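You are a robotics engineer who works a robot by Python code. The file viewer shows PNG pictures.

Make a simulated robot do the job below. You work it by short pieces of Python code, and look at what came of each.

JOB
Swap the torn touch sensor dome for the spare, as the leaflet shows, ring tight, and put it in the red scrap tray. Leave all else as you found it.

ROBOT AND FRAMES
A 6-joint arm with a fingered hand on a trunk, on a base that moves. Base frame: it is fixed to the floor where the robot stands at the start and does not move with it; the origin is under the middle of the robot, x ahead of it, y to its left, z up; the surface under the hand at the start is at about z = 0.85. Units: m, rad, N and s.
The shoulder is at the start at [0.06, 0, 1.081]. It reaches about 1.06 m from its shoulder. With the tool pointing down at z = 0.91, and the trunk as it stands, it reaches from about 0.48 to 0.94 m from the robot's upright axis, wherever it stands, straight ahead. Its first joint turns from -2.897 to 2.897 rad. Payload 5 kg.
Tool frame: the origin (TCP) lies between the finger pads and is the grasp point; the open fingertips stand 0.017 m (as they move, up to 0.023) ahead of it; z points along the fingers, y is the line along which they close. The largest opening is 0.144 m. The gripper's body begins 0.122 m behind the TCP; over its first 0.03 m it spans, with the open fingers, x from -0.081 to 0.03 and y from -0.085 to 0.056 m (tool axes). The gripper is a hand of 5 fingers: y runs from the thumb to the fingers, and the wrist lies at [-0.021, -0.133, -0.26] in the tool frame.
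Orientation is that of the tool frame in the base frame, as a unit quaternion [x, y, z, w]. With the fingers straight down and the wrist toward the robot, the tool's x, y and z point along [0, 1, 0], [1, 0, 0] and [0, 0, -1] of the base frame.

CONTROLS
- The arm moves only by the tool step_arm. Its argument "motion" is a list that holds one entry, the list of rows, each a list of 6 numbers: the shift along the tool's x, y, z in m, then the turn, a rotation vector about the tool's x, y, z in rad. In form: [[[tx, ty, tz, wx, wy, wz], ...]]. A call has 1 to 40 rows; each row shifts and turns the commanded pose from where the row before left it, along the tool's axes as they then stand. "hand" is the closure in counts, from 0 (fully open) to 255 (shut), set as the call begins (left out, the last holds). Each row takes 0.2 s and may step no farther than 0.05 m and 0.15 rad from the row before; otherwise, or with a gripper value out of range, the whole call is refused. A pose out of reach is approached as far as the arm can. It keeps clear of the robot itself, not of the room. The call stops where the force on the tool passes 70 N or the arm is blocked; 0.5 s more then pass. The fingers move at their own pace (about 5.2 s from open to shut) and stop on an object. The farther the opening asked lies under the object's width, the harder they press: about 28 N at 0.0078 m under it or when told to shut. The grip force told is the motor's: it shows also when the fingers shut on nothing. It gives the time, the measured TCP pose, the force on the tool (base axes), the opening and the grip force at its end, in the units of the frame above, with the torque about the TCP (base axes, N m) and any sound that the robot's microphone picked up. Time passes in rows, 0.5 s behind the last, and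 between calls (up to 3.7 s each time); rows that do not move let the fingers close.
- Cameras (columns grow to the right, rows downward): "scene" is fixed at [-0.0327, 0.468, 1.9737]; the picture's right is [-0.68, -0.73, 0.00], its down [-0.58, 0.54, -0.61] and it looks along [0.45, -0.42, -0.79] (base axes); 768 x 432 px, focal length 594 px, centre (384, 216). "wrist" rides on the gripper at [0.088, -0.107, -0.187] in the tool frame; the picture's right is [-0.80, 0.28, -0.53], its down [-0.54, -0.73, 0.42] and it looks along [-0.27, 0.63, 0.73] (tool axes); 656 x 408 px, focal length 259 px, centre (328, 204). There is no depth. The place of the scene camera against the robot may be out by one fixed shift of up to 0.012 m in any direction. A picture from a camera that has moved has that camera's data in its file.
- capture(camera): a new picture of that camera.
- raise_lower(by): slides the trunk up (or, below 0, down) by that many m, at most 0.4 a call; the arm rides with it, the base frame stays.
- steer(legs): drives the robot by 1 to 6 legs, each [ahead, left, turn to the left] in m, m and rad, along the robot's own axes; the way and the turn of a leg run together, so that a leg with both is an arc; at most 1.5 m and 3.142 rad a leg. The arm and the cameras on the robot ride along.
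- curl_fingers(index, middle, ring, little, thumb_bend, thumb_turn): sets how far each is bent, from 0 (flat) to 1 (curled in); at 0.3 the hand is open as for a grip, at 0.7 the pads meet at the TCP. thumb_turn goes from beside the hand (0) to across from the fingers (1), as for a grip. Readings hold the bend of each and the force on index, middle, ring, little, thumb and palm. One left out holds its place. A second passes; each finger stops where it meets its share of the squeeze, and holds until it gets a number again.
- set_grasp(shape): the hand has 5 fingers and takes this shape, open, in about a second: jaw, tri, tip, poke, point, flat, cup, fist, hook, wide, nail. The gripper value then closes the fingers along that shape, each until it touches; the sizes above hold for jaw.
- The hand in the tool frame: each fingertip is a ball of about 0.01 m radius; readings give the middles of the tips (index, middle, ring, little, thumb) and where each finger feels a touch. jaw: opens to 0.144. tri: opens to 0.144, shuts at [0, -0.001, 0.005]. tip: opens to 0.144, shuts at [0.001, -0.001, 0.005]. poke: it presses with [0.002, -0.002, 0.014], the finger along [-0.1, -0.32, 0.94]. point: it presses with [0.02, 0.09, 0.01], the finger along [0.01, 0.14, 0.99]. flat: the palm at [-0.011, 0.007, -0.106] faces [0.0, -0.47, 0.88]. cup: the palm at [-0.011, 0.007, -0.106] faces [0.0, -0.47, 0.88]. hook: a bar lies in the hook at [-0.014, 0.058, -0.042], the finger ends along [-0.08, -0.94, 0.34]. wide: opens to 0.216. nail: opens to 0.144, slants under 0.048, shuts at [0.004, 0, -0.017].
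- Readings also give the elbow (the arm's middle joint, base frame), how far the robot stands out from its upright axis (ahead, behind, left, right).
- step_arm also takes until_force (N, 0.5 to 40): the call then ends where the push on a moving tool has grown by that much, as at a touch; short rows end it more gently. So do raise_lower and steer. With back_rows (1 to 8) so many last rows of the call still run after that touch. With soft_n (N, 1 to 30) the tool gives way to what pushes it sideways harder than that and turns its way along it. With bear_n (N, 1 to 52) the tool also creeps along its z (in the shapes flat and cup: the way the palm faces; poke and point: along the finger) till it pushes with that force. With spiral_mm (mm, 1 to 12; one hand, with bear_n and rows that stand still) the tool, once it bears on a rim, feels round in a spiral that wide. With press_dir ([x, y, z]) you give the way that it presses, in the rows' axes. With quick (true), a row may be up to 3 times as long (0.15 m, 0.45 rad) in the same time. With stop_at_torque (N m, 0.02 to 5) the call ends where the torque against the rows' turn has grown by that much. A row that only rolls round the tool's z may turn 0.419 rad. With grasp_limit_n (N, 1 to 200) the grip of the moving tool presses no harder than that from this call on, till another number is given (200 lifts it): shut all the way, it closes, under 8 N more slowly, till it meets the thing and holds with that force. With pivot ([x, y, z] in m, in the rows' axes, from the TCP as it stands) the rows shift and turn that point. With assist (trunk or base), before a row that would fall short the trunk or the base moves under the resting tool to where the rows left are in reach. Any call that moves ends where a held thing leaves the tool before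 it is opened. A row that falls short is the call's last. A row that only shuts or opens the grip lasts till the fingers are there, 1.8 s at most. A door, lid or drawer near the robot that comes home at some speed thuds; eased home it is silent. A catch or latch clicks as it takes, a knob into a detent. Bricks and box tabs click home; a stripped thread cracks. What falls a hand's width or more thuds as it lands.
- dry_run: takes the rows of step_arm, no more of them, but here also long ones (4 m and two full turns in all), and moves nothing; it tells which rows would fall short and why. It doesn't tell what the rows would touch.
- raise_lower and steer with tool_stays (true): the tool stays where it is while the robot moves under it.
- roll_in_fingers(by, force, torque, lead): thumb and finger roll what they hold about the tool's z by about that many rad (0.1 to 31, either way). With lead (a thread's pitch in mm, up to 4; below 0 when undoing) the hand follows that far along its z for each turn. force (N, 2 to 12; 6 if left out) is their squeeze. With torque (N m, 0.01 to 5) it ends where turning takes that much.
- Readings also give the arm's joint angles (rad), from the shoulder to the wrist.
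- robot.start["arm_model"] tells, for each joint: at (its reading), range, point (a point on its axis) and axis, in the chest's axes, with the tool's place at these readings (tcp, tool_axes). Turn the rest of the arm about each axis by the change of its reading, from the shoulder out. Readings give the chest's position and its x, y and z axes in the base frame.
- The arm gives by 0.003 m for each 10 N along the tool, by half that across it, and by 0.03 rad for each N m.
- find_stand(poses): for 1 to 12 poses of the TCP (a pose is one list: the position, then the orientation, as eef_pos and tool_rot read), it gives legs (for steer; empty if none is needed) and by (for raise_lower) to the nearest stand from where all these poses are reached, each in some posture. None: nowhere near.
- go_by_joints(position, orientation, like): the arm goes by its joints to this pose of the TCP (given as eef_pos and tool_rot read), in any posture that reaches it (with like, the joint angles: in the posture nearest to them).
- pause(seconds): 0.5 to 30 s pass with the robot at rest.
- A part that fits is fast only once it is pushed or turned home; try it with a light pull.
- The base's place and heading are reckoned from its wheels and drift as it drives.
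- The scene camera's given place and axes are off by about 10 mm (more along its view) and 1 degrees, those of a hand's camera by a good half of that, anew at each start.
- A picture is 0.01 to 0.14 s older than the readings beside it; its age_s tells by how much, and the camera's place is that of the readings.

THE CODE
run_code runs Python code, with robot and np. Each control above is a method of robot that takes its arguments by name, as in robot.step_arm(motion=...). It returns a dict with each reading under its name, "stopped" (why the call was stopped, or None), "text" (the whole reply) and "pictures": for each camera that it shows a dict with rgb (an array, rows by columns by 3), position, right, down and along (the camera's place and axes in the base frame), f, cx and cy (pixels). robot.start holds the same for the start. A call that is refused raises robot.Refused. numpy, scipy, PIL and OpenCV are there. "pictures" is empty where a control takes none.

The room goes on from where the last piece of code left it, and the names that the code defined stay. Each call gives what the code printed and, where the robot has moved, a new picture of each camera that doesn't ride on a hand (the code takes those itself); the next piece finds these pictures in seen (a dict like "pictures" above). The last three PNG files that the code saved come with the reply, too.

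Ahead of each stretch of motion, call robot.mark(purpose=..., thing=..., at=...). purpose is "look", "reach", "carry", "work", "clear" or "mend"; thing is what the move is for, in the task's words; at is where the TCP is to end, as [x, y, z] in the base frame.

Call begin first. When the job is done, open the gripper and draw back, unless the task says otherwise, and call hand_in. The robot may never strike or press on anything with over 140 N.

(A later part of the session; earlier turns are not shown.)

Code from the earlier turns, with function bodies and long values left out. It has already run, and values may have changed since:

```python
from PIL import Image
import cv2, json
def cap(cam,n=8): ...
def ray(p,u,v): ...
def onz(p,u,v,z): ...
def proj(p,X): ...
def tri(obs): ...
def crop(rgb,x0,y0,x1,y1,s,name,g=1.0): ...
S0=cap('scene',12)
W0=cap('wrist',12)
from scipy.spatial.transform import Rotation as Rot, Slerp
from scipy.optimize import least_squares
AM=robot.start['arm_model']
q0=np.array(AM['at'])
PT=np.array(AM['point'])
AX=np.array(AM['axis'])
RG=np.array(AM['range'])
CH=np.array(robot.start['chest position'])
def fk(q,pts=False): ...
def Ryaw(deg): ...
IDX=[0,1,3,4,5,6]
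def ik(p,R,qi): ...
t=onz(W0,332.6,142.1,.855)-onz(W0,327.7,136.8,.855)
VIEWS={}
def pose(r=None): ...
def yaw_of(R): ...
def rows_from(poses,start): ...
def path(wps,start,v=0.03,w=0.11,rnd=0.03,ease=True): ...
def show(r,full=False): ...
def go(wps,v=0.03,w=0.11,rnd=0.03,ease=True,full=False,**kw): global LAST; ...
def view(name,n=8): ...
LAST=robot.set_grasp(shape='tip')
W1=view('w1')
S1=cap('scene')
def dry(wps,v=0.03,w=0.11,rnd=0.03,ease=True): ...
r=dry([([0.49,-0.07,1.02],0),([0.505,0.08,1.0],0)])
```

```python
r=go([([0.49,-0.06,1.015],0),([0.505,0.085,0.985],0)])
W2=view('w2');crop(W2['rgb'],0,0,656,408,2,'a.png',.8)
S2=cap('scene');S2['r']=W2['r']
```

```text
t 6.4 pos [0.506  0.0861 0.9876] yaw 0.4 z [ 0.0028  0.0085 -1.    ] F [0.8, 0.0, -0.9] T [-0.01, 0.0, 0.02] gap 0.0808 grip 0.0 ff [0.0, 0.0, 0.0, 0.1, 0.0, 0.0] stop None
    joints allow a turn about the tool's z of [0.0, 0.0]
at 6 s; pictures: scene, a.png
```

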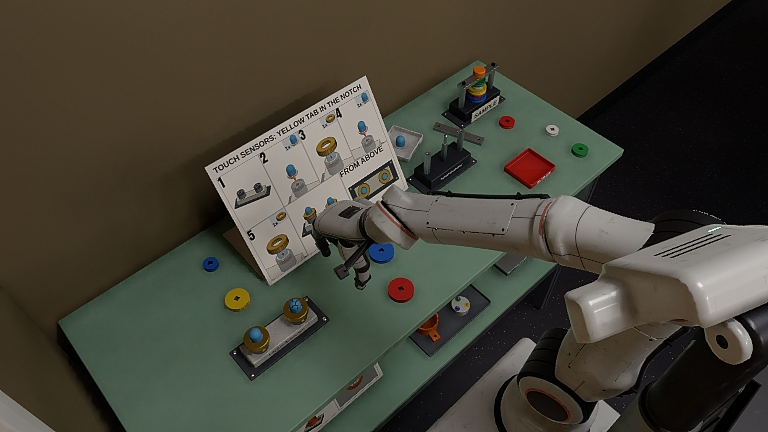

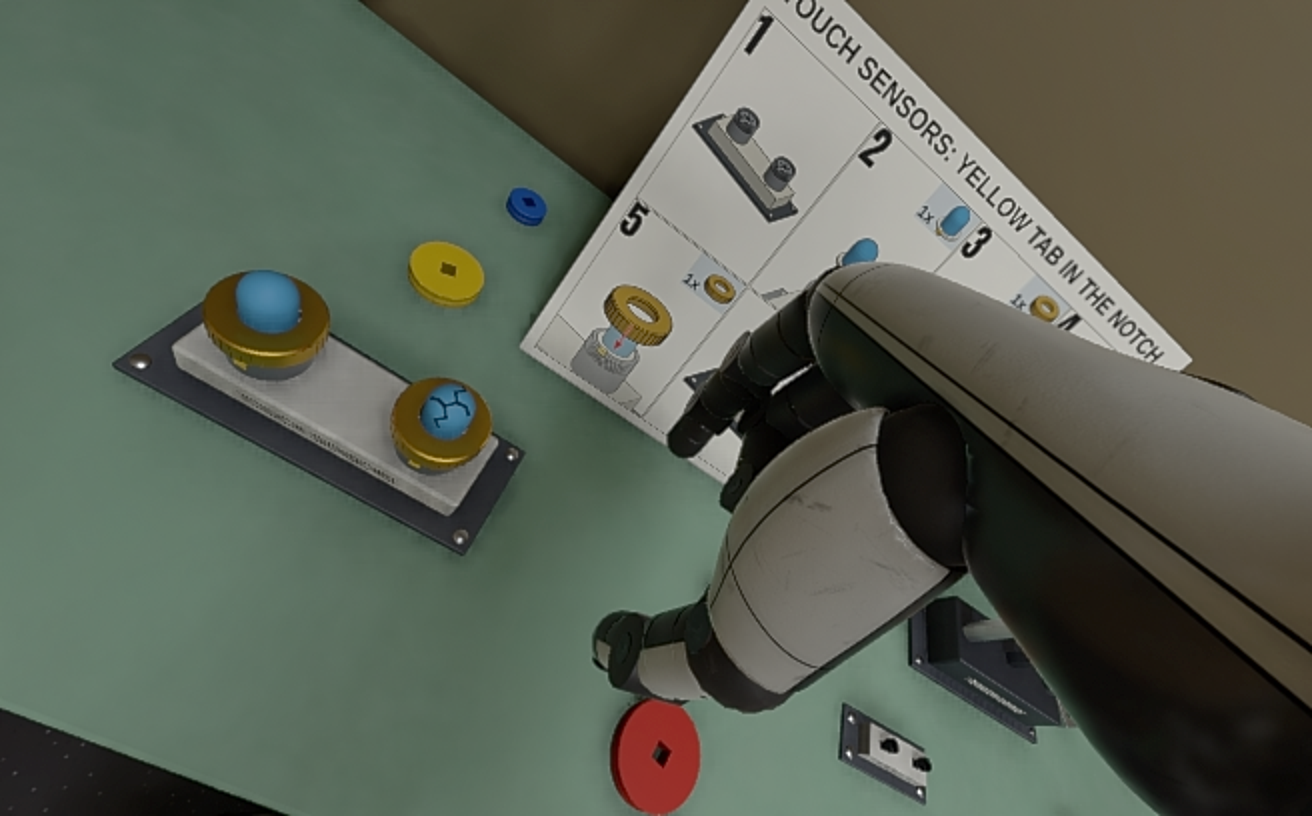

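```python
print(LAST['text'])
crop(W2['rgb'],180,170,280,285,10,'a.png',.7)
im=W2['rgb'].copy()
p,R=pose()
big=cv2.resize((255*(im[190:360,270:400]/255.)**.55).astype(np.uint8),None,fx=7,fy=7,interpolation=cv2.INTER_CUBIC)
for t in LAST['fingertips']:
    X=p+R@np.array(t);uv=proj(W2,X);d=(X-W2['position'])@W2['along']
    cv2.circle(big,(int((uv[0]-270)*7),int((uv[1]-190)*7)),int(0.01*259.2/d*7),(255,0,0),1)
Image.fromarray(big).save('b.png')
print(tri([(W1,737/8,1060/8),(W2,462/2,555/2)]))
print(tri([(W1,1105/8,820/8),(W2,525/2,453/2),(W0,30,20.5)]))
print(tri([(W1,868/8,172/8),(W2,449/2,269/2)]))
print(tri([(W1,369/2,449/2),(W2,662/2,754/2),(W0,61,131)]))
print(tri([(W1,291/2,122/2),(W2,519/2,346/2)]))
print(tri([(W1,535/8,430/8),(W2,441/2,418/2)]))
for k,w in VIEWS.items():
    p,R=pose(w['r']);print(R.T@(w['position']-p),R.T@w['right'],R.T@w['along'])
```

```text
t: 6.4
eef_pos: [0.506, 0.0861, 0.9876]
tool_rot: [0.705, 0.71, 0.004, -0.002]
force: [0.8, 0.0, -0.9]
torque: [-0.01, 0.0, 0.02]
finger_gap: 0.0808
grip_force: 0.0
shape: tip
bend: [0.47, 0.93, 0.95, 0.96, 0.48, 1.0]
finger forces: [0.0, 0.0, 0.0, 0.1, 0.0, 0.0]
fingertips: [[0.0005, 0.0503, 0.0055], [-0.0135, -0.0046, -0.0666], [-0.035, -0.0097, -0.0782], [-0.0508, -0.0116, -0.0867], [0.0, -0.0516, 0.0031]]
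joint angles: [-0.192, -0.251, 0.0, 2.384, -0.394, 0.442, 0.304]
elbow: [0.0091, -0.0099, 1.4334]
joints allow a turn about the tool's z of: [0.0, 0.0]
trunk travel left (down, up): [-0.49, 0.1]
robot x, y, heading: [-0.0005, -0.0011, -0.003]
stands out: [0.584, 0.319, 0.319, 0.319]
chest position: [0.0008, 0.0018, 1.081]
chest axes: [[1.0, 0.0, -0.0003], [0.0, 1.0, -0.0005], [0.0003, 0.0005, 1.0]]
(array([0.4998, 0.1374, 0.8399]), [array([ 0.1, -0.1]), array([-0.1,  0.1])])
(array([0.5786, 0.1359, 0.8427]), [array([0.1, 0. ]), array([-0.8,  0.8]), array([ 0.9, -0.6])])
(array([0.6751, 0.2544, 0.8493]), [array([ 0.5, -0.4]), array([-0.5,  0.5])])
(array([ 0.4463, -0.0237,  0.8565]), [array([ 0.1, -0.2]), array([-0.3,  0.5]), array([ 0.4, -0. ])])
(array([0.6551, 0.1808, 0.8446]), [array([ 0.2, -0.2]), array([-0.2,  0.2])])
(array([0.5402, 0.1912, 0.8999]), [array([ 0.5, -0.3]), array([-0.4,  0.4])])
[ 0.0882 -0.1066 -0.1865] [-0.7956  0.285  -0.5346] [-0.267   0.6271  0.7317]
[ 0.087  -0.1062 -0.1869] [-0.7962  0.2868 -0.5329] [-0.2657  0.6255  0.7336]
[ 0.0884 -0.1055 -0.1856] [-0.7972  0.2849 -0.5323] [-0.2659  0.6261  0.7331]
at 6 s; pictures: a.png, b.png
```

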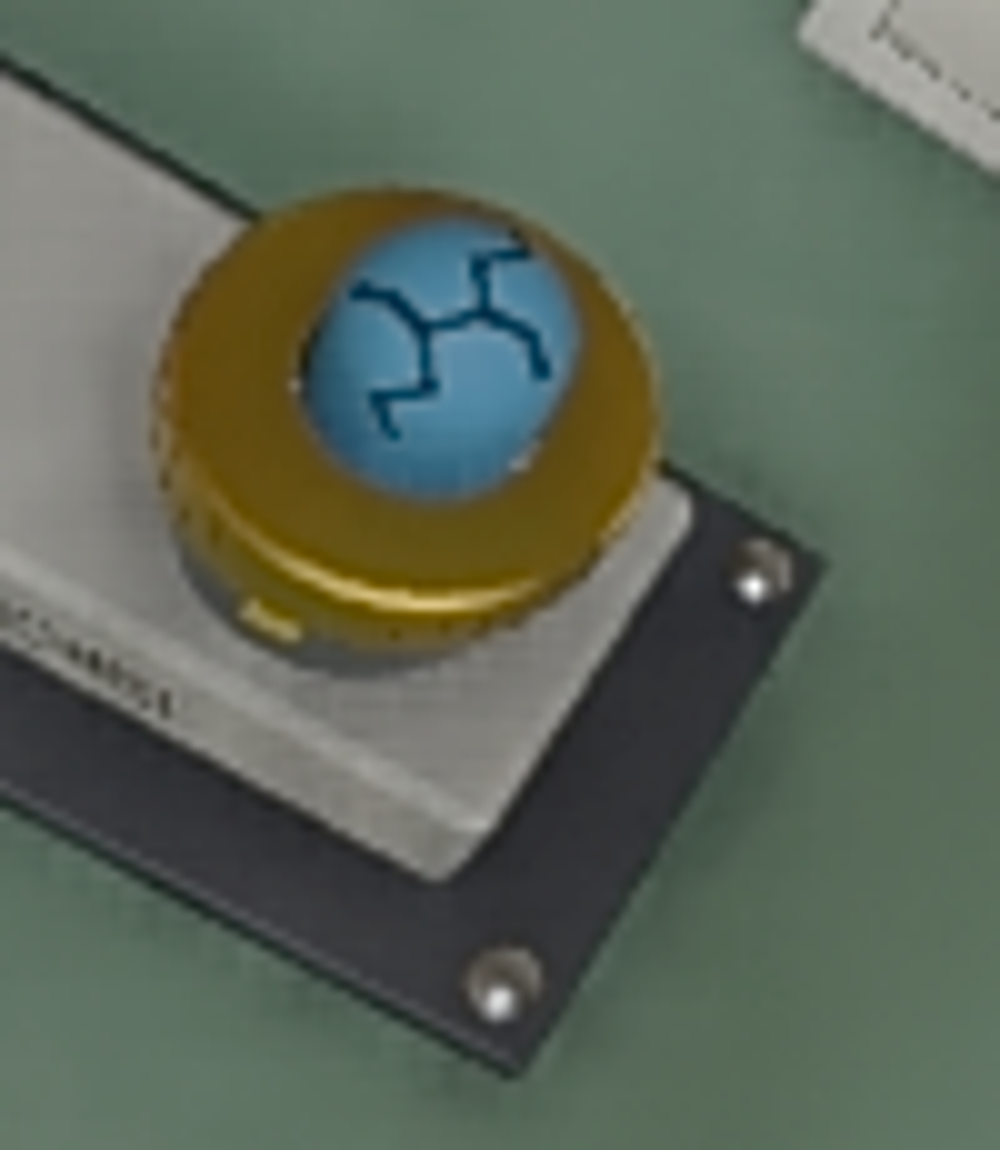

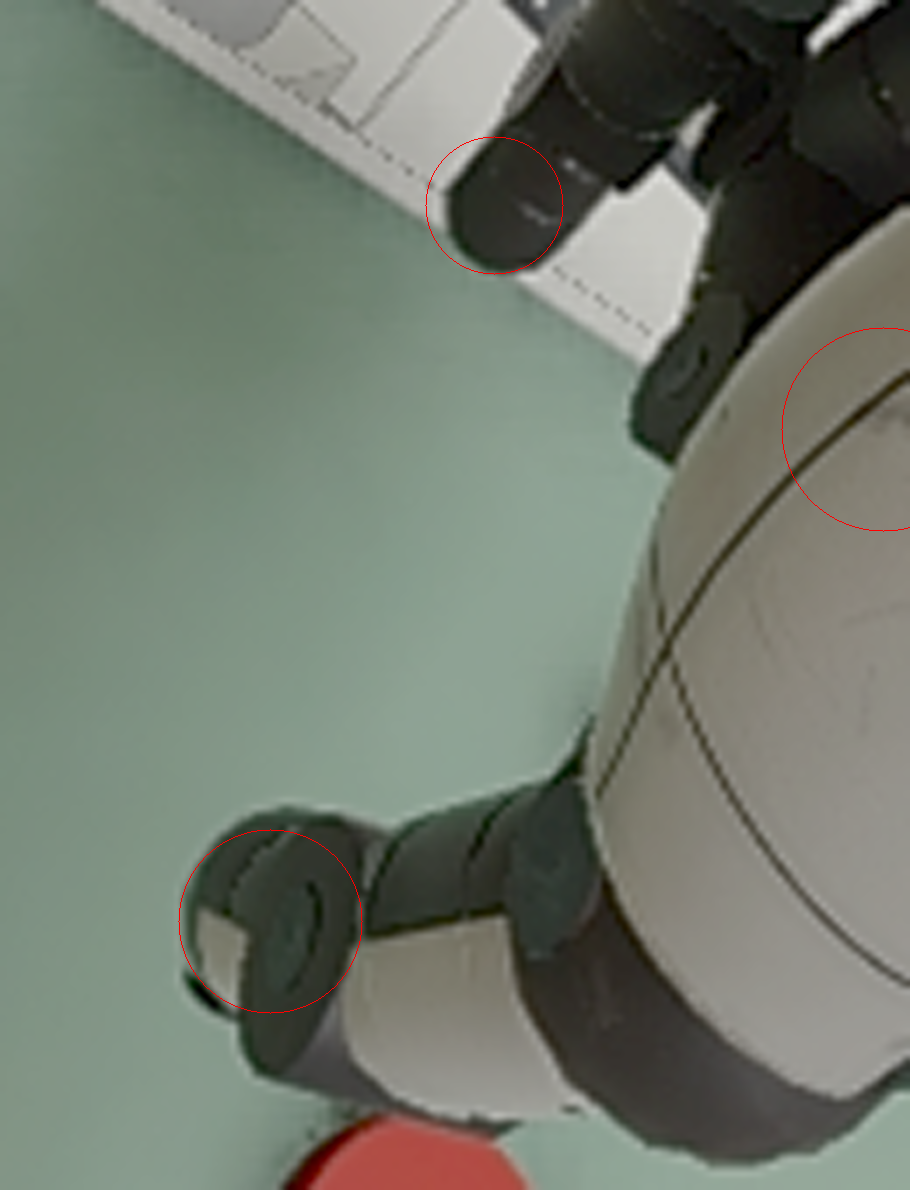

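```python
robot.mark(purpose='reach',thing='ring of the torn touch sensor dome',at=[0.54,0.191,0.903])
d=dry([([0.538,0.188,0.957],-50)])
dry([([0.538,0.188,0.957],-50),([0.54,0.19,0.9],-50)])
if 'every row' in d['text']:
    r=go([([0.538,0.188,0.957],-50)])
    W3=view('w3');crop(W3['rgb'],0,0,656,408,2,'a.png',.8)
    S3=cap('scene');S3['r']=W3['r']
```

```text
10 every row is in reach
fingertips at the last pose, as now bent (base frame): [[0.571, 0.149, 0.951], [0.525, 0.183, 1.024], [0.505, 0.173, 1.035], [0.491, 0.164, 1.044], [0.505, 0.228, 0.953]]
12 every row is in reach
fingertips at the last pose, as now bent (base frame): [[0.573, 0.151, 0.894], [0.527, 0.185, 0.967], [0.507, 0.175, 0.978], [0.493, 0.166, 0.987], [0.507, 0.23, 0.896]]
t 8.9 pos [0.5381 0.1886 0.9566] yaw -50.5 z [-0.0044  0.0005 -1.    ] F [-0.6, 0.3, -0.6] T [0.01, 0.01, 0.03] gap 0.0808 grip 0.1 ff [0.1, 0.0, 0.0, 0.1, 0.0, 0.1] stop None
    joints allow a turn about the tool's z of [2.618, -0.873]
at 9 s; pictures: scene, a.png
```

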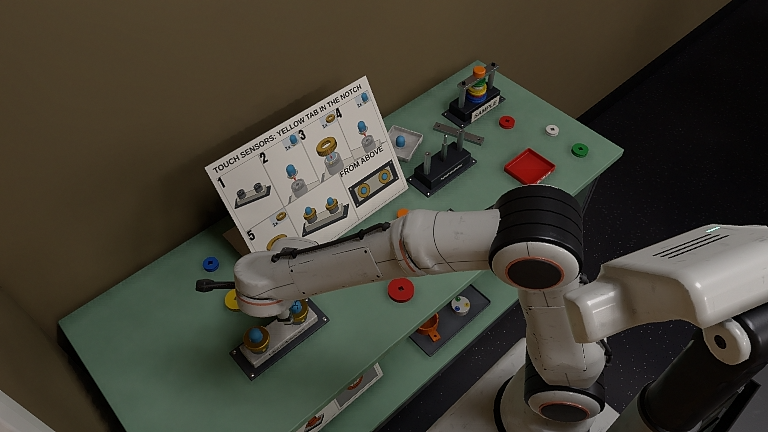

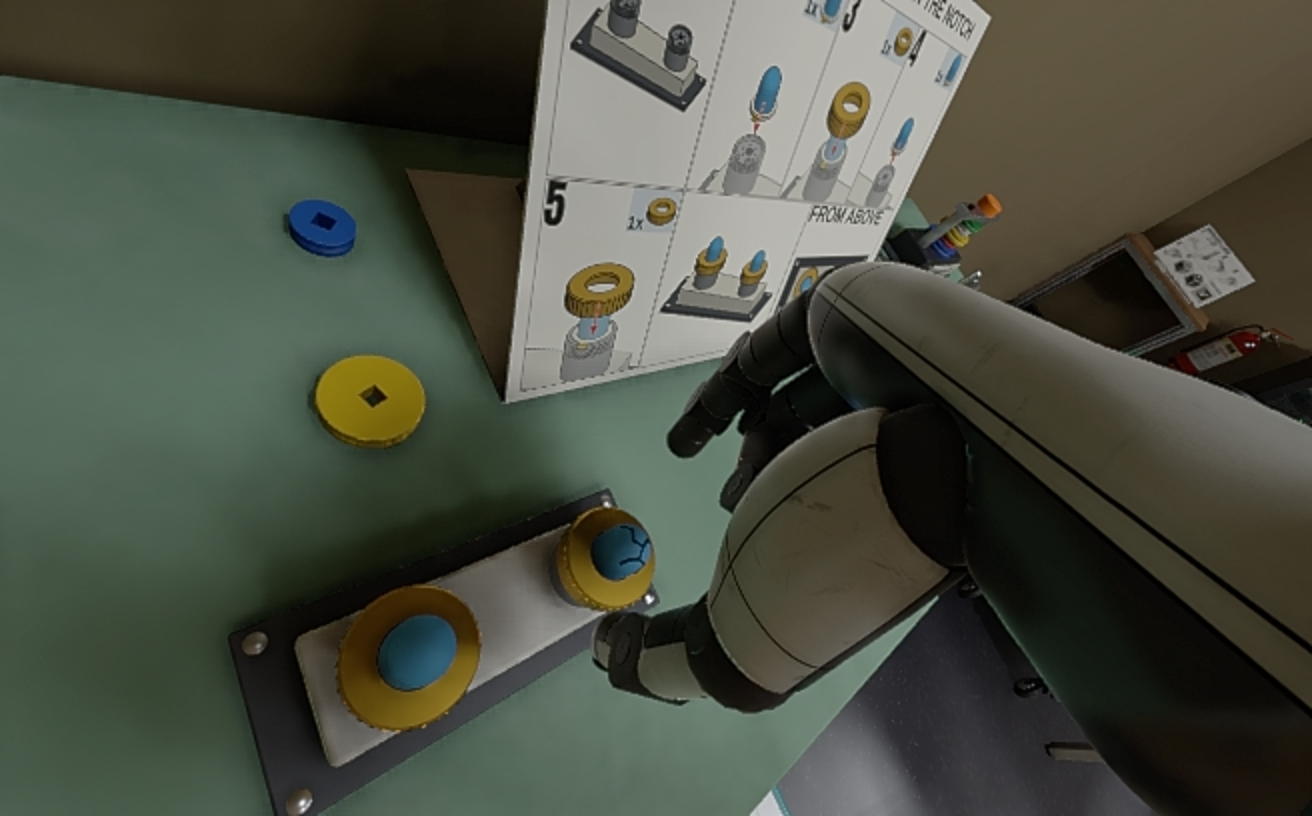

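```python
VIEWS['s']=S0
OBS={
'plA':{'w1':(92.1,132.5),'w2':(231.7,278.0),'w3':(330.3,300.5),'s':(329.8,320.3)},
'plB':{'w0':(30,20.5),'w1':(138.1,102.5),'w2':(262.8,226.3),'w3':(304,244.3),'s':(307,295.7)},
'plC':{'w3':(113.8,317.3),'s':(229,353.5)},
'plD':{'w2':(55.5,181.8),'s':(251.5,381)},
'yel':{'w1':(108.4,21.5),'w2':(224.5,134.5),'w3':(186.5,198),'s':(237,298.3)},
'sblue':{'w2':(264.3,101),'w3':(162,110.8),'s':(210.5,263)},
'red':{'w0':(61,131),'w1':(184.5,224.5),'w2':(331,377),'s':(401,288.3)},
'blue':{'w0':(148.7,109.3),'w1':(248.6,186),'s':(381.3,250)},
'orange':{'w0':(226,137),'w1':(313,205),'s':(403.7,214)},
'lBL':{'w1':(145.7,61),'w2':(259.7,173),'w3':(252,201.5),'s':(270,286)},
'lTR':{'w1':(464.3,72.5),'w2':(596.5,180),'w3':(495.5,7.5),'s':(365.6,75.2)},
'cr1':{'w1':(56.6,35.9),'w2':(222.6,202.8),'w3':(319.5,279.5)},
'cr2':{'w1':(63.4,35.6),'w2':(228.4,201.4),'w3':(321.5,273.3)},
's1':{'w0':(285.5,147.5),'s':(410.4,179.4)},
's2':{'w0':(272.5,167),'w1':(353,229),'w2':(459.5,330.3),'s':(428.4,193.8)},
'b1':{'w0':(223,174),'w1':(319.8,248.5),'w2':(445.5,372.5),'s':(438,221.8)},
'b2':{'w0':(243,187),'w1':(337.5,260),'w2':(461.5,381.5),'s':(448.8,213.8)},
}
def montage(items,name,h=10,s=8,cols=8,g=.65):
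    T=2*h*s;n=len(items);M=np.zeros((((n+cols-1)//cols)*T,cols*T,3),np.uint8)
    for i,(lab,rgb,u,v) in enumerate(items):
        A=np.array([[1/s,0,u-h-.5+.5/s],[0,1/s,v-h-.5+.5/s]])
        t=cv2.warpAffine(rgb,A,(T,T),flags=cv2.INTER_CUBIC|cv2.WARP_INVERSE_MAP)
        t=(255*(t/255.)**g).astype(np.uint8)
        cv2.drawMarker(t,(T//2,T//2),(255,0,255),cv2.MARKER_CROSS,14,1);cv2.putText(t,lab,(2,12),0,.45,(255,255,255),1);t[0]=0;t[:,0]=0
        M[(i//cols)*T:(i//cols+1)*T,(i%cols)*T:(i%cols+1)*T]=t
    Image.fromarray(M).save(name)
montage([(k+' '+vn,VIEWS[vn]['rgb'],*uv) for k,o in OBS.items() for vn,uv in o.items()],'a.png')
crop(W3['rgb'],265,235,345,315,12,'b.png',.7)
```

```text
at 9 s; pictures: a.png, b.png
```

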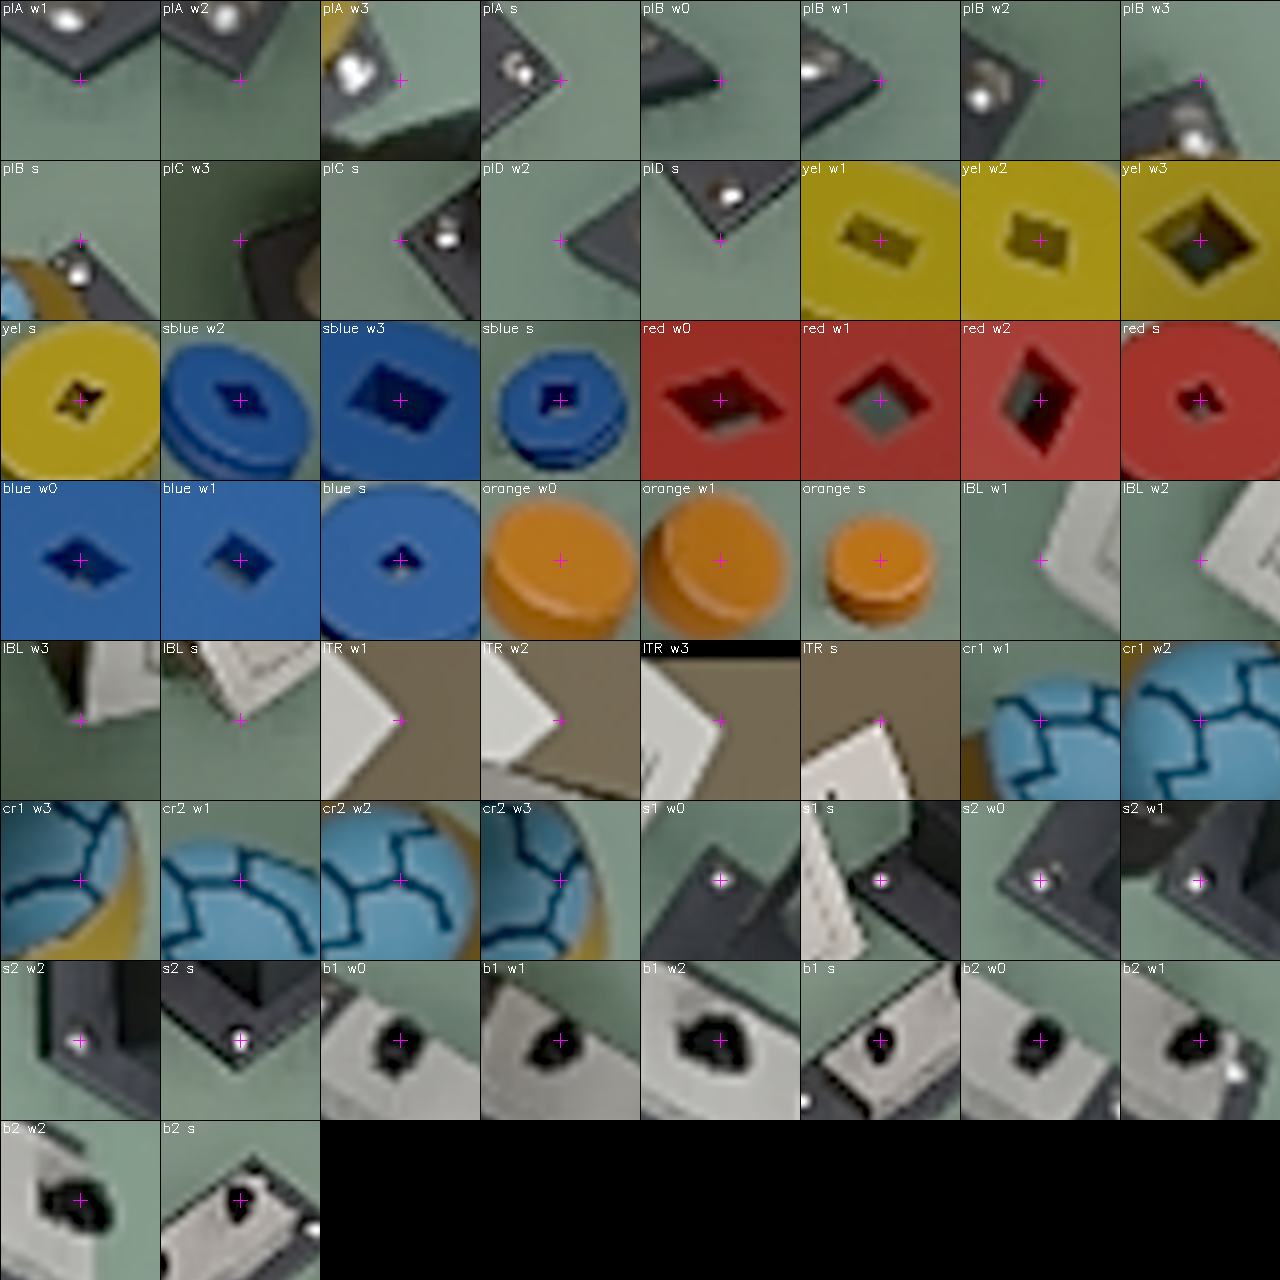

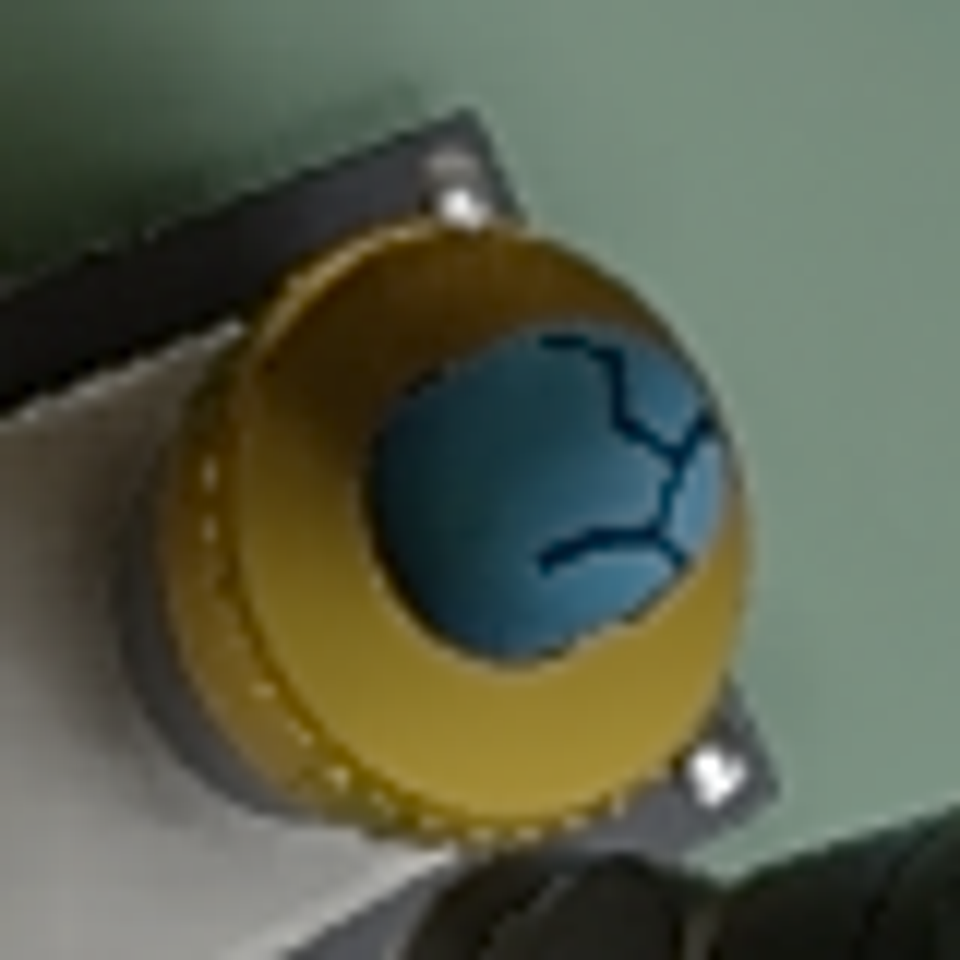

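```python
OBS['plA'].update(w1=(92.1,131.0),w2=(231.7,277.6),w3=(330.3,300.9))
OBS['plB'].update(w0=(29.6,19.6),w1=(137.8,101.8),w2=(262.8,226.0),w3=(304.3,244.3))
OBS['plD'].update(w2=(55.3,181.5))
OBS['b1']={'w0':(222.8,174.8),'w1':(319.2,248.9),'w2':(444.7,372.8),'s':(438,222.3)}
OBS['b2']={'w0':(242.7,187.6),'w1':(336.7,260.3),'w2':(461,382.2),'s':(448.8,214.1)}
OBS['yel'].update(w1=(108.3,21.5),w2=(224.3,134.7),w3=(186.4,198.0))
OBS['sblue'].update(w2=(264.4,101),w3=(161.8,110.7),s=(210.3,263))
OBS['red'].update(w0=(61.3,131.3),w1=(184.8,224.7),w2=(330.9,377.1),s=(401,288.5))
OBS['blue'].update(w0=(149.2,109.6),w1=(248.7,186.2),s=(381.4,250.2))
OBS['cr1'].update(w3=(319.7,279.8));OBS['cr2'].update(w3=(321.7,273.3))
OBS.pop('lBL');OBS.pop('orange')
def corr(p,x):
    C=np.array([p['right'],p['down'],p['along']]).T
    U,_,Vt=np.linalg.svd(C);C=U@Vt
    q=dict(p);q['position']=p['position']+C@x[:3];C=C@Rot.from_rotvec(x[3:6]).as_matrix()
    q['right'],q['down'],q['along']=C.T;return q
CAL={}
def BA(extra=None,verbose=True,sp=.0005,sr=.0012):
    names=list(OBS);vs=sorted({v for o in OBS.values() for v in o if v!='s'})
    X0=np.array([tri([(VIEWS[v],*uv) for v,uv in OBS[k].items()])[0] for k in names])
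    def cams(x):
        c={v:corr(VIEWS[v],x[:6]+x[12+6*i:18+6*i]) for i,v in enumerate(vs)};c['s']=corr(S0,x[6:12]);return c
    n=12+6*len(vs)
    sig=np.r_[[.004]*3,[.007]*3,[.012]*3,[.015]*3,([sp]*3+[sr]*3)*len(vs)]
    def f(x):
        c=cams(x);X=x[n:].reshape(-1,3)
        res=[(proj(c[v],X[i])-uv)/.3 for i,k in enumerate(names) for v,uv in OBS[k].items()]
        e=extra(dict(zip(names,X)),x) if extra else []
        return np.r_[np.concatenate(res),x[:n]/sig,e]
    s=least_squares(f,np.r_[np.zeros(n),X0.ravel()],loss='soft_l1',f_scale=2,x_scale=.001)
    sd=np.sqrt(np.diag(np.linalg.inv(s.jac.T@s.jac)));x=s.x
    CAL.update(w=x[:6],s=x[6:12],c=cams(x),X=dict(zip(names,x[n:].reshape(-1,3))))
    print('cost',s.cost,'wrist',x[:6],sd[:6]);print('scene',x[6:12],sd[6:12])
    if verbose:
        print(x[12:n].reshape(-1,6))
        for i,k in enumerate(names): print(k,CAL['X'][k],sd[n+3*i:n+3*i+3],{v:np.round(proj(CAL['c'][v],CAL['X'][k])-uv,1).tolist() for v,uv in OBS[k].items()})
def lev(X,x): return [(X['plA'][2]-X[k][2])/.0003 for k in('plB','plC','plD')]+[(X['yel'][2]-X[k][2])/.0005 for k in('sblue','red','blue')]
BA()
BA(lev)
```

```text
cost 23.375661203756415 wrist [-0.0041  0.0003 -0.0035  0.0031 -0.007   0.0054] [0.0027 0.0022 0.0032 0.0027 0.0026 0.0021]
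scene [-0.0021 -0.0059  0.0027  0.0066 -0.0064 -0.0022] [0.0049 0.0064 0.0047 0.0047 0.0035 0.0024]
[[ 0.0002  0.0001 -0.0001  0.0003  0.0002  0.0012]
 [-0.0003 -0.0005 -0.0001  0.001  -0.0001  0.0007]
 [ 0.0004  0.0002 -0.0004  0.0001  0.0008 -0.0018]
 [-0.0005  0.0003  0.0006 -0.0013 -0.0012 -0.0002]]
plA [0.4942 0.1435 0.8497] [0.0014 0.0012 0.0046] {'w1': [-0.4, 0.2], 'w2': [0.4, -0.2], 'w3': [-0.2, 0.1], 's': [0.2, -0.4]}
plB [0.5734 0.1428 0.8496] [0.0013 0.0012 0.0046] {'w0': [0.1, -0.4], 'w1': [0.3, 0.1], 'w2': [-0.3, 0.3], 'w3': [-0.0, -0.1], 's': [-0.0, 0.2]}
plC [0.5767 0.3429 0.8477] [0.0015 0.0015 0.005 ] {'w3': [-0.0, -0.0], 's': [0.0, -0.0]}
plD [0.4965 0.3436 0.8498] [0.0016 0.0016 0.0048] {'w2': [-0.0, 0.1], 's': [-0.2, -0.2]}
yel [0.6676 0.2598 0.8563] [0.0012 0.0012 0.0048] {'w1': [0.2, -0.0], 'w2': [-0.1, -0.3], 'w3': [0.1, 0.1], 's': [-0.1, 0.4]}
sblue [0.7861 0.2513 0.8559] [0.0017 0.0012 0.0051] {'w2': [0.2, -0.1], 'w3': [-0.1, 0.2], 's': [0.0, -0.0]}
red [ 0.4429 -0.0158  0.8586] [0.0015 0.0012 0.0045] {'w0': [0.1, 0.1], 'w1': [-0.0, -0.3], 'w2': [0.0, 0.1], 's': [0.1, 0.2]}
blue [ 0.5467 -0.0537  0.8586] [0.0015 0.0011 0.0046] {'w0': [0.0, 0.1], 'w1': [-0.0, -0.2], 's': [0.1, 0.0]}
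lTR [ 0.7951 -0.2365  1.1118] [0.0013 0.0013 0.0047] {'w1': [0.1, -0.1], 'w2': [-0.0, -0.1], 'w3': [-0.0, 0.1], 's': [0.1, 0.0]}
cr1 [0.5279 0.1966 0.9315] [0.0013 0.0012 0.0045] {'w1': [-0.1, -0.1], 'w2': [-0.2, 0.2], 'w3': [0.0, -0.3]}
cr2 [0.532  0.1929 0.9332] [0.0013 0.0012 0.0045] {'w1': [0.0, 0.0], 'w2': [0.0, -0.1], 'w3': [0.0, 0.1]}
s1 [ 0.6599 -0.2573  0.8517] [0.002  0.0012 0.005 ] {'w0': [0.1, -0.0], 's': [0.0, 0.1]}
s2 [ 0.5962 -0.2571  0.8525] [0.0016 0.0012 0.0047] {'w0': [0.2, -0.1], 'w1': [-0.3, -0.0], 'w2': [-0.1, 0.3], 's': [0.0, -0.4]}
b1 [ 0.5098 -0.1995  0.869 ] [0.0016 0.0012 0.0045] {'w0': [-0.1, 0.1], 'w1': [-0.1, 0.1], 'w2': [0.2, -0.2], 's': [-0.1, -0.0]}
b2 [ 0.509  -0.2356  0.8691] [0.0016 0.0012 0.0046] {'w0': [-0.1, 0.2], 'w1': [-0.0, -0.1], 'w2': [0.2, -0.1], 's': [-0.1, 0.1]}
cost 25.366236266456134 wrist [-0.0034 -0.0002 -0.0033  0.005  -0.0077  0.0068] [0.0026 0.0022 0.0032 0.0022 0.0023 0.0019]
scene [-0.0033 -0.004   0.0055  0.0085 -0.0062 -0.0008] [0.0048 0.006  0.0044 0.0043 0.0035 0.0023]
[[ 0.0002  0.0001 -0.0001  0.0001  0.0001  0.001 ]
 [-0.0003 -0.0006 -0.0001  0.0011 -0.0003  0.0008]
 [ 0.0004  0.0001 -0.0004  0.0004  0.0015 -0.0016]
 [-0.0004  0.0002  0.0005 -0.0016 -0.0015 -0.0001]]
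plA [0.4952 0.1438 0.8513] [0.0013 0.0012 0.0044] {'w1': [-0.4, 0.2], 'w2': [0.4, -0.1], 'w3': [-0.3, 0.2], 's': [0.2, -0.4]}
plB [0.5742 0.1431 0.8513] [0.0012 0.0011 0.0044] {'w0': [0.0, -0.5], 'w1': [0.4, 0.1], 'w2': [-0.3, 0.4], 'w3': [-0.1, -0.1], 's': [-0.0, 0.2]}
plC [0.5771 0.3423 0.8512] [0.0013 0.0014 0.0044] {'w3': [-0.0, 0.1], 's': [0.1, -0.3]}
plD [0.4977 0.3435 0.8513] [0.0015 0.0015 0.0044] {'w2': [0.0, 0.1], 's': [-0.3, -0.1]}
yel [0.6677 0.2597 0.859 ] [0.0012 0.0012 0.0044] {'w1': [0.2, -0.1], 'w2': [-0.1, -0.3], 'w3': [0.2, 0.0], 's': [-0.1, 0.4]}
sblue [0.7854 0.2512 0.859 ] [0.0014 0.0012 0.0044] {'w2': [0.2, -0.2], 'w3': [-0.0, 0.1], 's': [0.0, 0.1]}
red [ 0.4441 -0.0153  0.8592] [0.0013 0.0012 0.0044] {'w0': [0.1, 0.1], 'w1': [-0.0, -0.3], 'w2': [-0.1, 0.1], 's': [0.1, 0.3]}
blue [ 0.548  -0.0532  0.8591] [0.0013 0.001  0.0044] {'w0': [0.0, 0.2], 'w1': [-0.0, -0.2], 's': [0.0, 0.1]}
lTR [ 0.795  -0.2359  1.1126] [0.0013 0.0012 0.0045] {'w1': [0.0, -0.1], 'w2': [0.1, -0.0], 'w3': [-0.1, 0.1], 's': [0.1, -0.0]}
cr1 [0.5286 0.1967 0.933 ] [0.0012 0.0012 0.0043] {'w1': [-0.0, -0.0], 'w2': [-0.2, 0.2], 'w3': [0.0, -0.3]}
cr2 [0.5327 0.193  0.9347] [0.0012 0.0012 0.0043] {'w1': [0.0, 0.1], 'w2': [0.0, -0.1], 'w3': [0.0, 0.1]}
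s1 [ 0.6608 -0.2568  0.8526] [0.0019 0.0012 0.0048] {'w0': [0.0, -0.0], 's': [0.0, 0.0]}
s2 [ 0.5974 -0.2566  0.8529] [0.0014 0.0012 0.0045] {'w0': [0.1, -0.1], 'w1': [-0.3, -0.0], 'w2': [-0.1, 0.2], 's': [-0.0, -0.4]}
b1 [ 0.5111 -0.199   0.8693] [0.0014 0.0011 0.0044] {'w0': [-0.2, 0.1], 'w1': [-0.0, 0.2], 'w2': [0.2, -0.2], 's': [-0.1, -0.0]}
b2 [ 0.5103 -0.2351  0.8693] [0.0014 0.0012 0.0044] {'w0': [-0.1, 0.2], 'w1': [0.0, -0.0], 'w2': [0.2, -0.1], 's': [-0.1, 0.1]}
at 9 s; pictures: none, as the robot has not moved
```

```python
C=CAL['c']
def circ(c,r,R=np.eye(3),n=72):
    a=np.linspace(0,2*np.pi,n);return np.asarray(c)+r*(np.outer(np.cos(a),R[:,0])+np.outer(np.sin(a),R[:,1]))
def zoom(p,X,h=40,s=8,curves=(),g=.65,pts=()):
    u,v=proj(p,X) if len(X)==3 else X
    T=2*h*s;A=np.array([[1/s,0,u-h-.5+.5/s],[0,1/s,v-h-.5+.5/s]])
    t=cv2.warpAffine(p['rgb'],A,(T,T),flags=cv2.INTER_CUBIC|cv2.WARP_INVERSE_MAP);t=(255*(t/255.)**g).astype(np.uint8)
    cols=[(255,0,0),(0,255,0),(255,0,255),(0,255,255),(255,255,255)]
    for i,c in enumerate(curves):
        for q in (proj(p,c)-[u-h,v-h])*s: cv2.circle(t,(int(q[0]),int(q[1])),1,cols[i%5],-1)
    for i,c in enumerate(pts):
        q=(proj(p,c)-[u-h,v-h])*s;cv2.drawMarker(t,(int(q[0]),int(q[1])),cols[i%5],cv2.MARKER_CROSS,12,1)
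    return t
def contour(p,X,kind,h=45,s=6):
    u,v=proj(p,X);t=zoom(p,X,h,s,g=1.).astype(float);r,g,b=t[...,0],t[...,1],t[...,2]
    if kind=='blue': m=(b-r)/(b+r+10)>.13
    else: m=(r-b)/(r+b+10)>.27
    m=cv2.morphologyEx(m.astype(np.uint8),cv2.MORPH_OPEN,np.ones((5,5),np.uint8))
    cs,_=cv2.findContours(m,cv2.RETR_EXTERNAL,cv2.CHAIN_APPROX_NONE)
    c=max(cs,key=cv2.contourArea)[::6,0]+.5
    return c/s+[u-h,v-h]
def hulld(p,P3,uv):
    H=cv2.convexHull(proj(p,P3).astype(np.float32),returnPoints=False)[:,0];Q=proj(p,P3)[H]
    E=np.roll(Q,-1,0)-Q;L=np.linalg.norm(E,axis=1);k=L>1e-6;N=np.c_[E[k,1],-E[k,0]]/L[k,None];Q=Q[k]
    if ((Q-Q.mean(0))*N).sum()<0:N=-N
    return (uv@N.T-(Q*N).sum(1)).max(1)
def ringpts(c,r,h,R=np.eye(3)): return np.r_[circ(c,r,R),circ(np.array(c)-R[:,2]*h,r,R)]
def domepts(c,r,h,R=np.eye(3)):
    return np.concatenate([circ(np.array(c)+R[:,2]*r*np.sin(a),r*np.cos(a),R,48) for a in np.linspace(0,1.5,14)]+[circ(np.array(c)-R[:,2]*h,r,R,48)])
X=np.array([.535,.195,.91]);vs=['w1','w2','w3']
cb={v:contour(C[v],X,'blue') for v in vs};cr={v:contour(C[v],X,'brass') for v in vs}
s=least_squares(lambda x:np.concatenate([hulld(C[v],ringpts(x[:3],x[3],x[4]),cr[v]) for v in vs]),[*X,.025,.01],loss='cauchy',f_scale=.5,x_scale=.001);RING=s.x;print('ring',s.x,np.std(s.fun))
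s=least_squares(lambda x:np.concatenate([hulld(C[v],domepts(x[:3],x[3],x[4]),cb[v]) for v in vs]),[.535,.195,.922,.012,.012],loss='cauchy',f_scale=.5,x_scale=.001);DOME=s.x;print('dome',s.x,np.std(s.fun))
Image.fromarray(np.hstack([zoom(C[v],X,40,6,[ringpts(RING[:3],*RING[3:]),circ(DOME[:3],DOME[3]),circ([*RING[:2],.867],.019)]) for v in vs])).save('a.png')
print('bar',tri([(C['w1'],665/8,825/8),(C['w2'],228.2,253.3)]))
print('mark',tri([(C['w1'],452/8,607/8),(C['w2'],207.0,231.8)]))
```

```text
ring [0.5354 0.195  0.9081 0.025  0.0101] 5.901759671062871
dome [0.535  0.1947 0.9237 0.0117 0.0143] 0.46217831980112806
bar (array([0.5101, 0.1635, 0.8736]), [array([-0.2,  0.1]), array([ 0.2, -0.1])])
mark (array([0.5147, 0.1952, 0.8868]), [array([-0.3,  0.1]), array([ 0.3, -0.2])])
at 9 s; pictures: a.png
```

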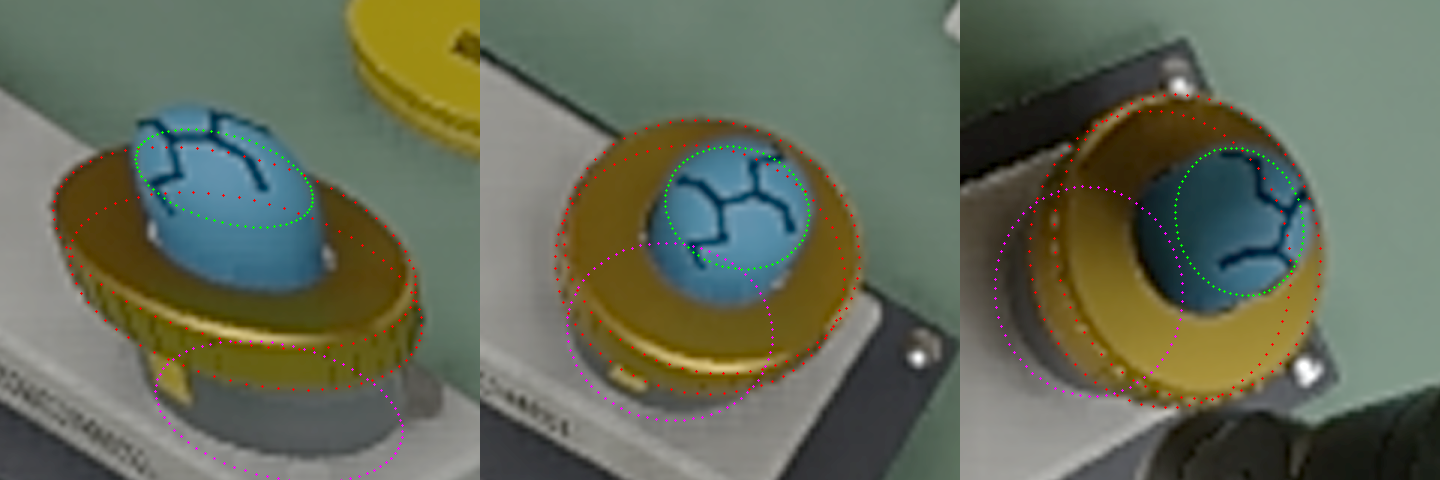

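```python
SX=np.array([.5352,.1949])
robot.mark(purpose='reach',thing='ring of the torn touch sensor dome',at=[*SX,0.9068])
r=go([([*SX,0.935],-50),([*SX,0.9068],-50)],v=.012,rnd=.012,hand=143)
W4=view('w4');c=corr(W4,CAL['w'])
def tips(r=None):
    r=r or LAST;p,R=pose(r);return [p+R@np.array(r['fingertips'][i]) for i in (0,4)]
print(LAST['fingertips'],tips())
Image.fromarray(zoom(c,[*SX,.905],70,7,[ringpts(RING[:3],*RING[3:]),circ(DOME[:3],DOME[3])],pts=tips())).save('a.png')
```

```text
t 10.7 pos [0.5361 0.1944 0.9074] yaw -50.0 z [ 0.0058 -0.0043 -1.    ] F [1.0, 0.2, -0.6] T [0.0, 0.01, -0.02] gap 0.0619 grip 0.1 ff [0.0, 0.0, 0.0, 0.0, 0.0, 0.0] stop None
    joints allow a turn about the tool's z of [2.618, -1.047]
[[-0.0001, 0.0414, 0.0055], [-0.0135, -0.0046, -0.0666], [-0.035, -0.0097, -0.0782], [-0.051, -0.0121, -0.0877], [0.0, -0.0434, 0.0043]] [array([0.5627, 0.1626, 0.9022]), array([0.5082, 0.2276, 0.9028])]
at 11 s; pictures: scene, a.png
```

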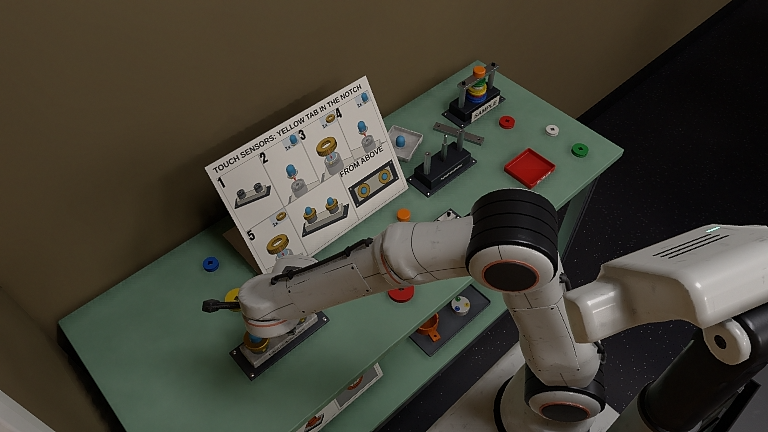

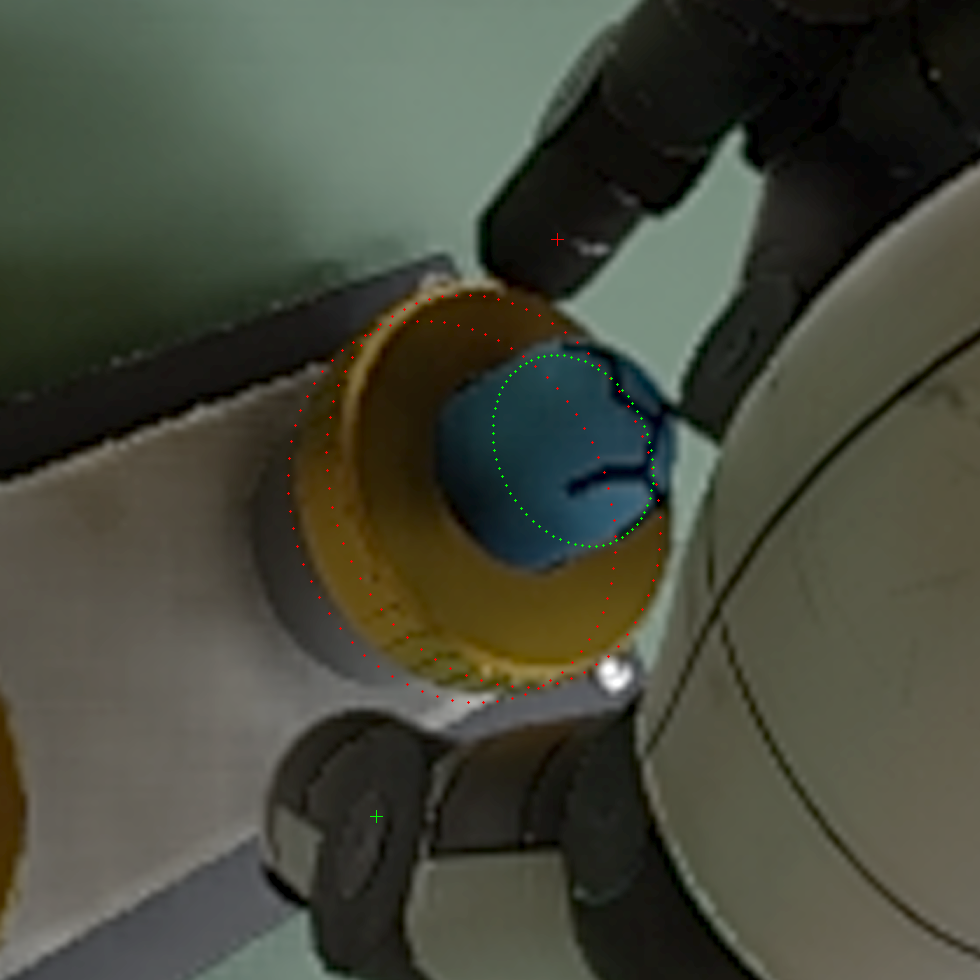

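```python
robot.mark(purpose='work',thing='ring of the torn touch sensor dome (unscrew)',at=[*SX,0.911])
LAST=robot.roll_in_fingers(by=-3.2,force=9,lead=-2);show(LAST,True)
W5=view('w5');c=corr(W5,CAL['w'])
Image.fromarray(zoom(c,[*SX,.905],70,7,[ringpts(RING[:3],*RING[3:]),circ(DOME[:3],DOME[3])],pts=tips())).save('a.png')
```

```text
t: 43.7
eef_pos: [0.535, 0.1925, 0.9079]
tool_rot: [0.933, 0.359, -0.007, 0.002]
force: [-0.6, -0.6, -0.3]
mean force: [0.36, -0.26, -0.84]
torque: [0.03, 0.02, -0.01]
finger_gap: 0.057
grip_force: 0.0
shape: tip
bend: [0.53, 0.93, 0.96, 0.96, 0.54, 1.0]
finger forces: [0.0, 0.1, 0.1, 0.0, 0.1, 0.0]
fingertips: [[-0.0002, 0.0388, 0.0054], [-0.0123, -0.005, -0.0681], [-0.0351, -0.0105, -0.0813], [-0.0519, -0.0123, -0.0879], [0.0002, -0.0392, 0.0037]]
joint angles: [-0.642, 0.271, 0.0, 2.026, -1.122, 1.138, 1.682]
elbow: [0.1658, 0.08, 1.4136]
trunk travel left (down, up): [-0.49, 0.1]
robot x, y, heading: [-0.0005, -0.0011, -0.003]
stands out: [0.596, 0.319, 0.364, 0.319]
chest position: [0.0005, 0.0025, 1.0816]
chest axes: [[1.0, 0.0, -0.0007], [0.0, 1.0, -0.0011], [0.0007, 0.0011, 1.0]]
fingers rolled: -3.194
strokes: 4
at 44 s; pictures: scene, a.png
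```

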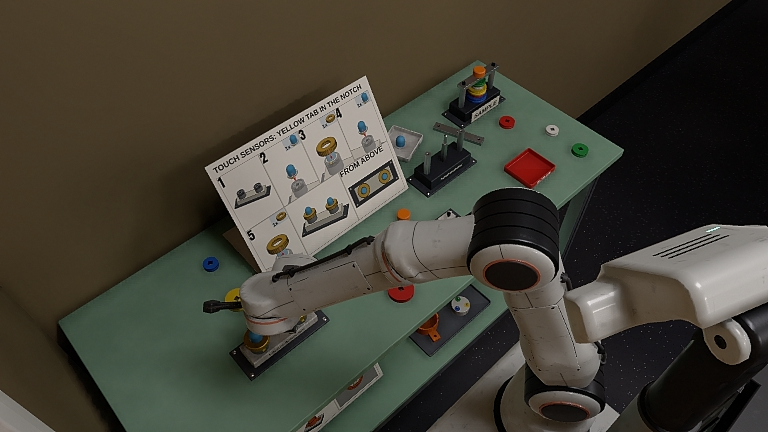

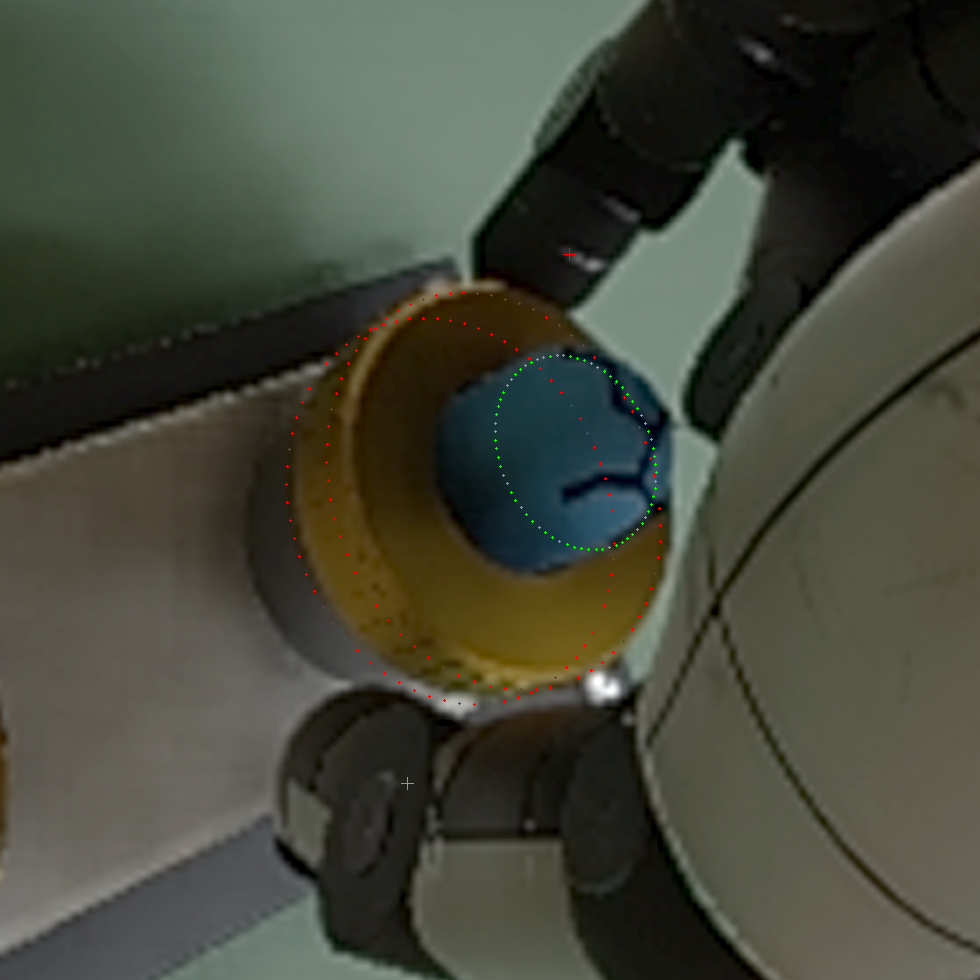

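```python
LAST=robot.roll_in_fingers(by=-12.5,force=8,lead=-2);show(LAST,True)
W6=view('w6');c=corr(W6,CAL['w'])
Image.fromarray(zoom(c,[*SX,.905],70,7,[ringpts(RING[:3],*RING[3:]),circ(DOME[:3],DOME[3])],pts=tips())).save('a.png')
```

```text
t: 114.1
eef_pos: [0.5359, 0.1915, 0.9098]
tool_rot: [0.806, 0.592, -0.01, 0.014]
force: [0.1, 0.4, -0.5]
mean force: [0.52, -0.02, -0.4]
torque: [-0.01, 0.0, -0.01]
finger_gap: 0.0596
grip_force: 0.0
shape: tip
bend: [0.53, 0.93, 0.97, 0.98, 0.54, 1.0]
finger forces: [0.0, 0.0, 0.0, 0.1, 0.1, 0.0]
fingertips: [[-0.0002, 0.0404, 0.0051], [-0.0123, -0.005, -0.0681], [-0.0365, -0.0091, -0.0823], [-0.0522, -0.0107, -0.0915], [0.0002, -0.0392, 0.0037]]
joint angles: [-0.571, 0.127, 0.0, 2.215, -1.189, 0.705, 1.478]
elbow: [0.1289, 0.0443, 1.4275]
trunk travel left (down, up): [-0.49, 0.1]
robot x, y, heading: [-0.0005, -0.0011, -0.003]
stands out: [0.61, 0.319, 0.339, 0.319]
chest position: [0.0004, 0.0023, 1.0816]
chest axes: [[1.0, 0.0, -0.0006], [0.0, 1.0, -0.001], [0.0006, 0.001, 1.0]]
fingers rolled: -9.948
strokes: 7
at 114 s; pictures: scene, a.png
```

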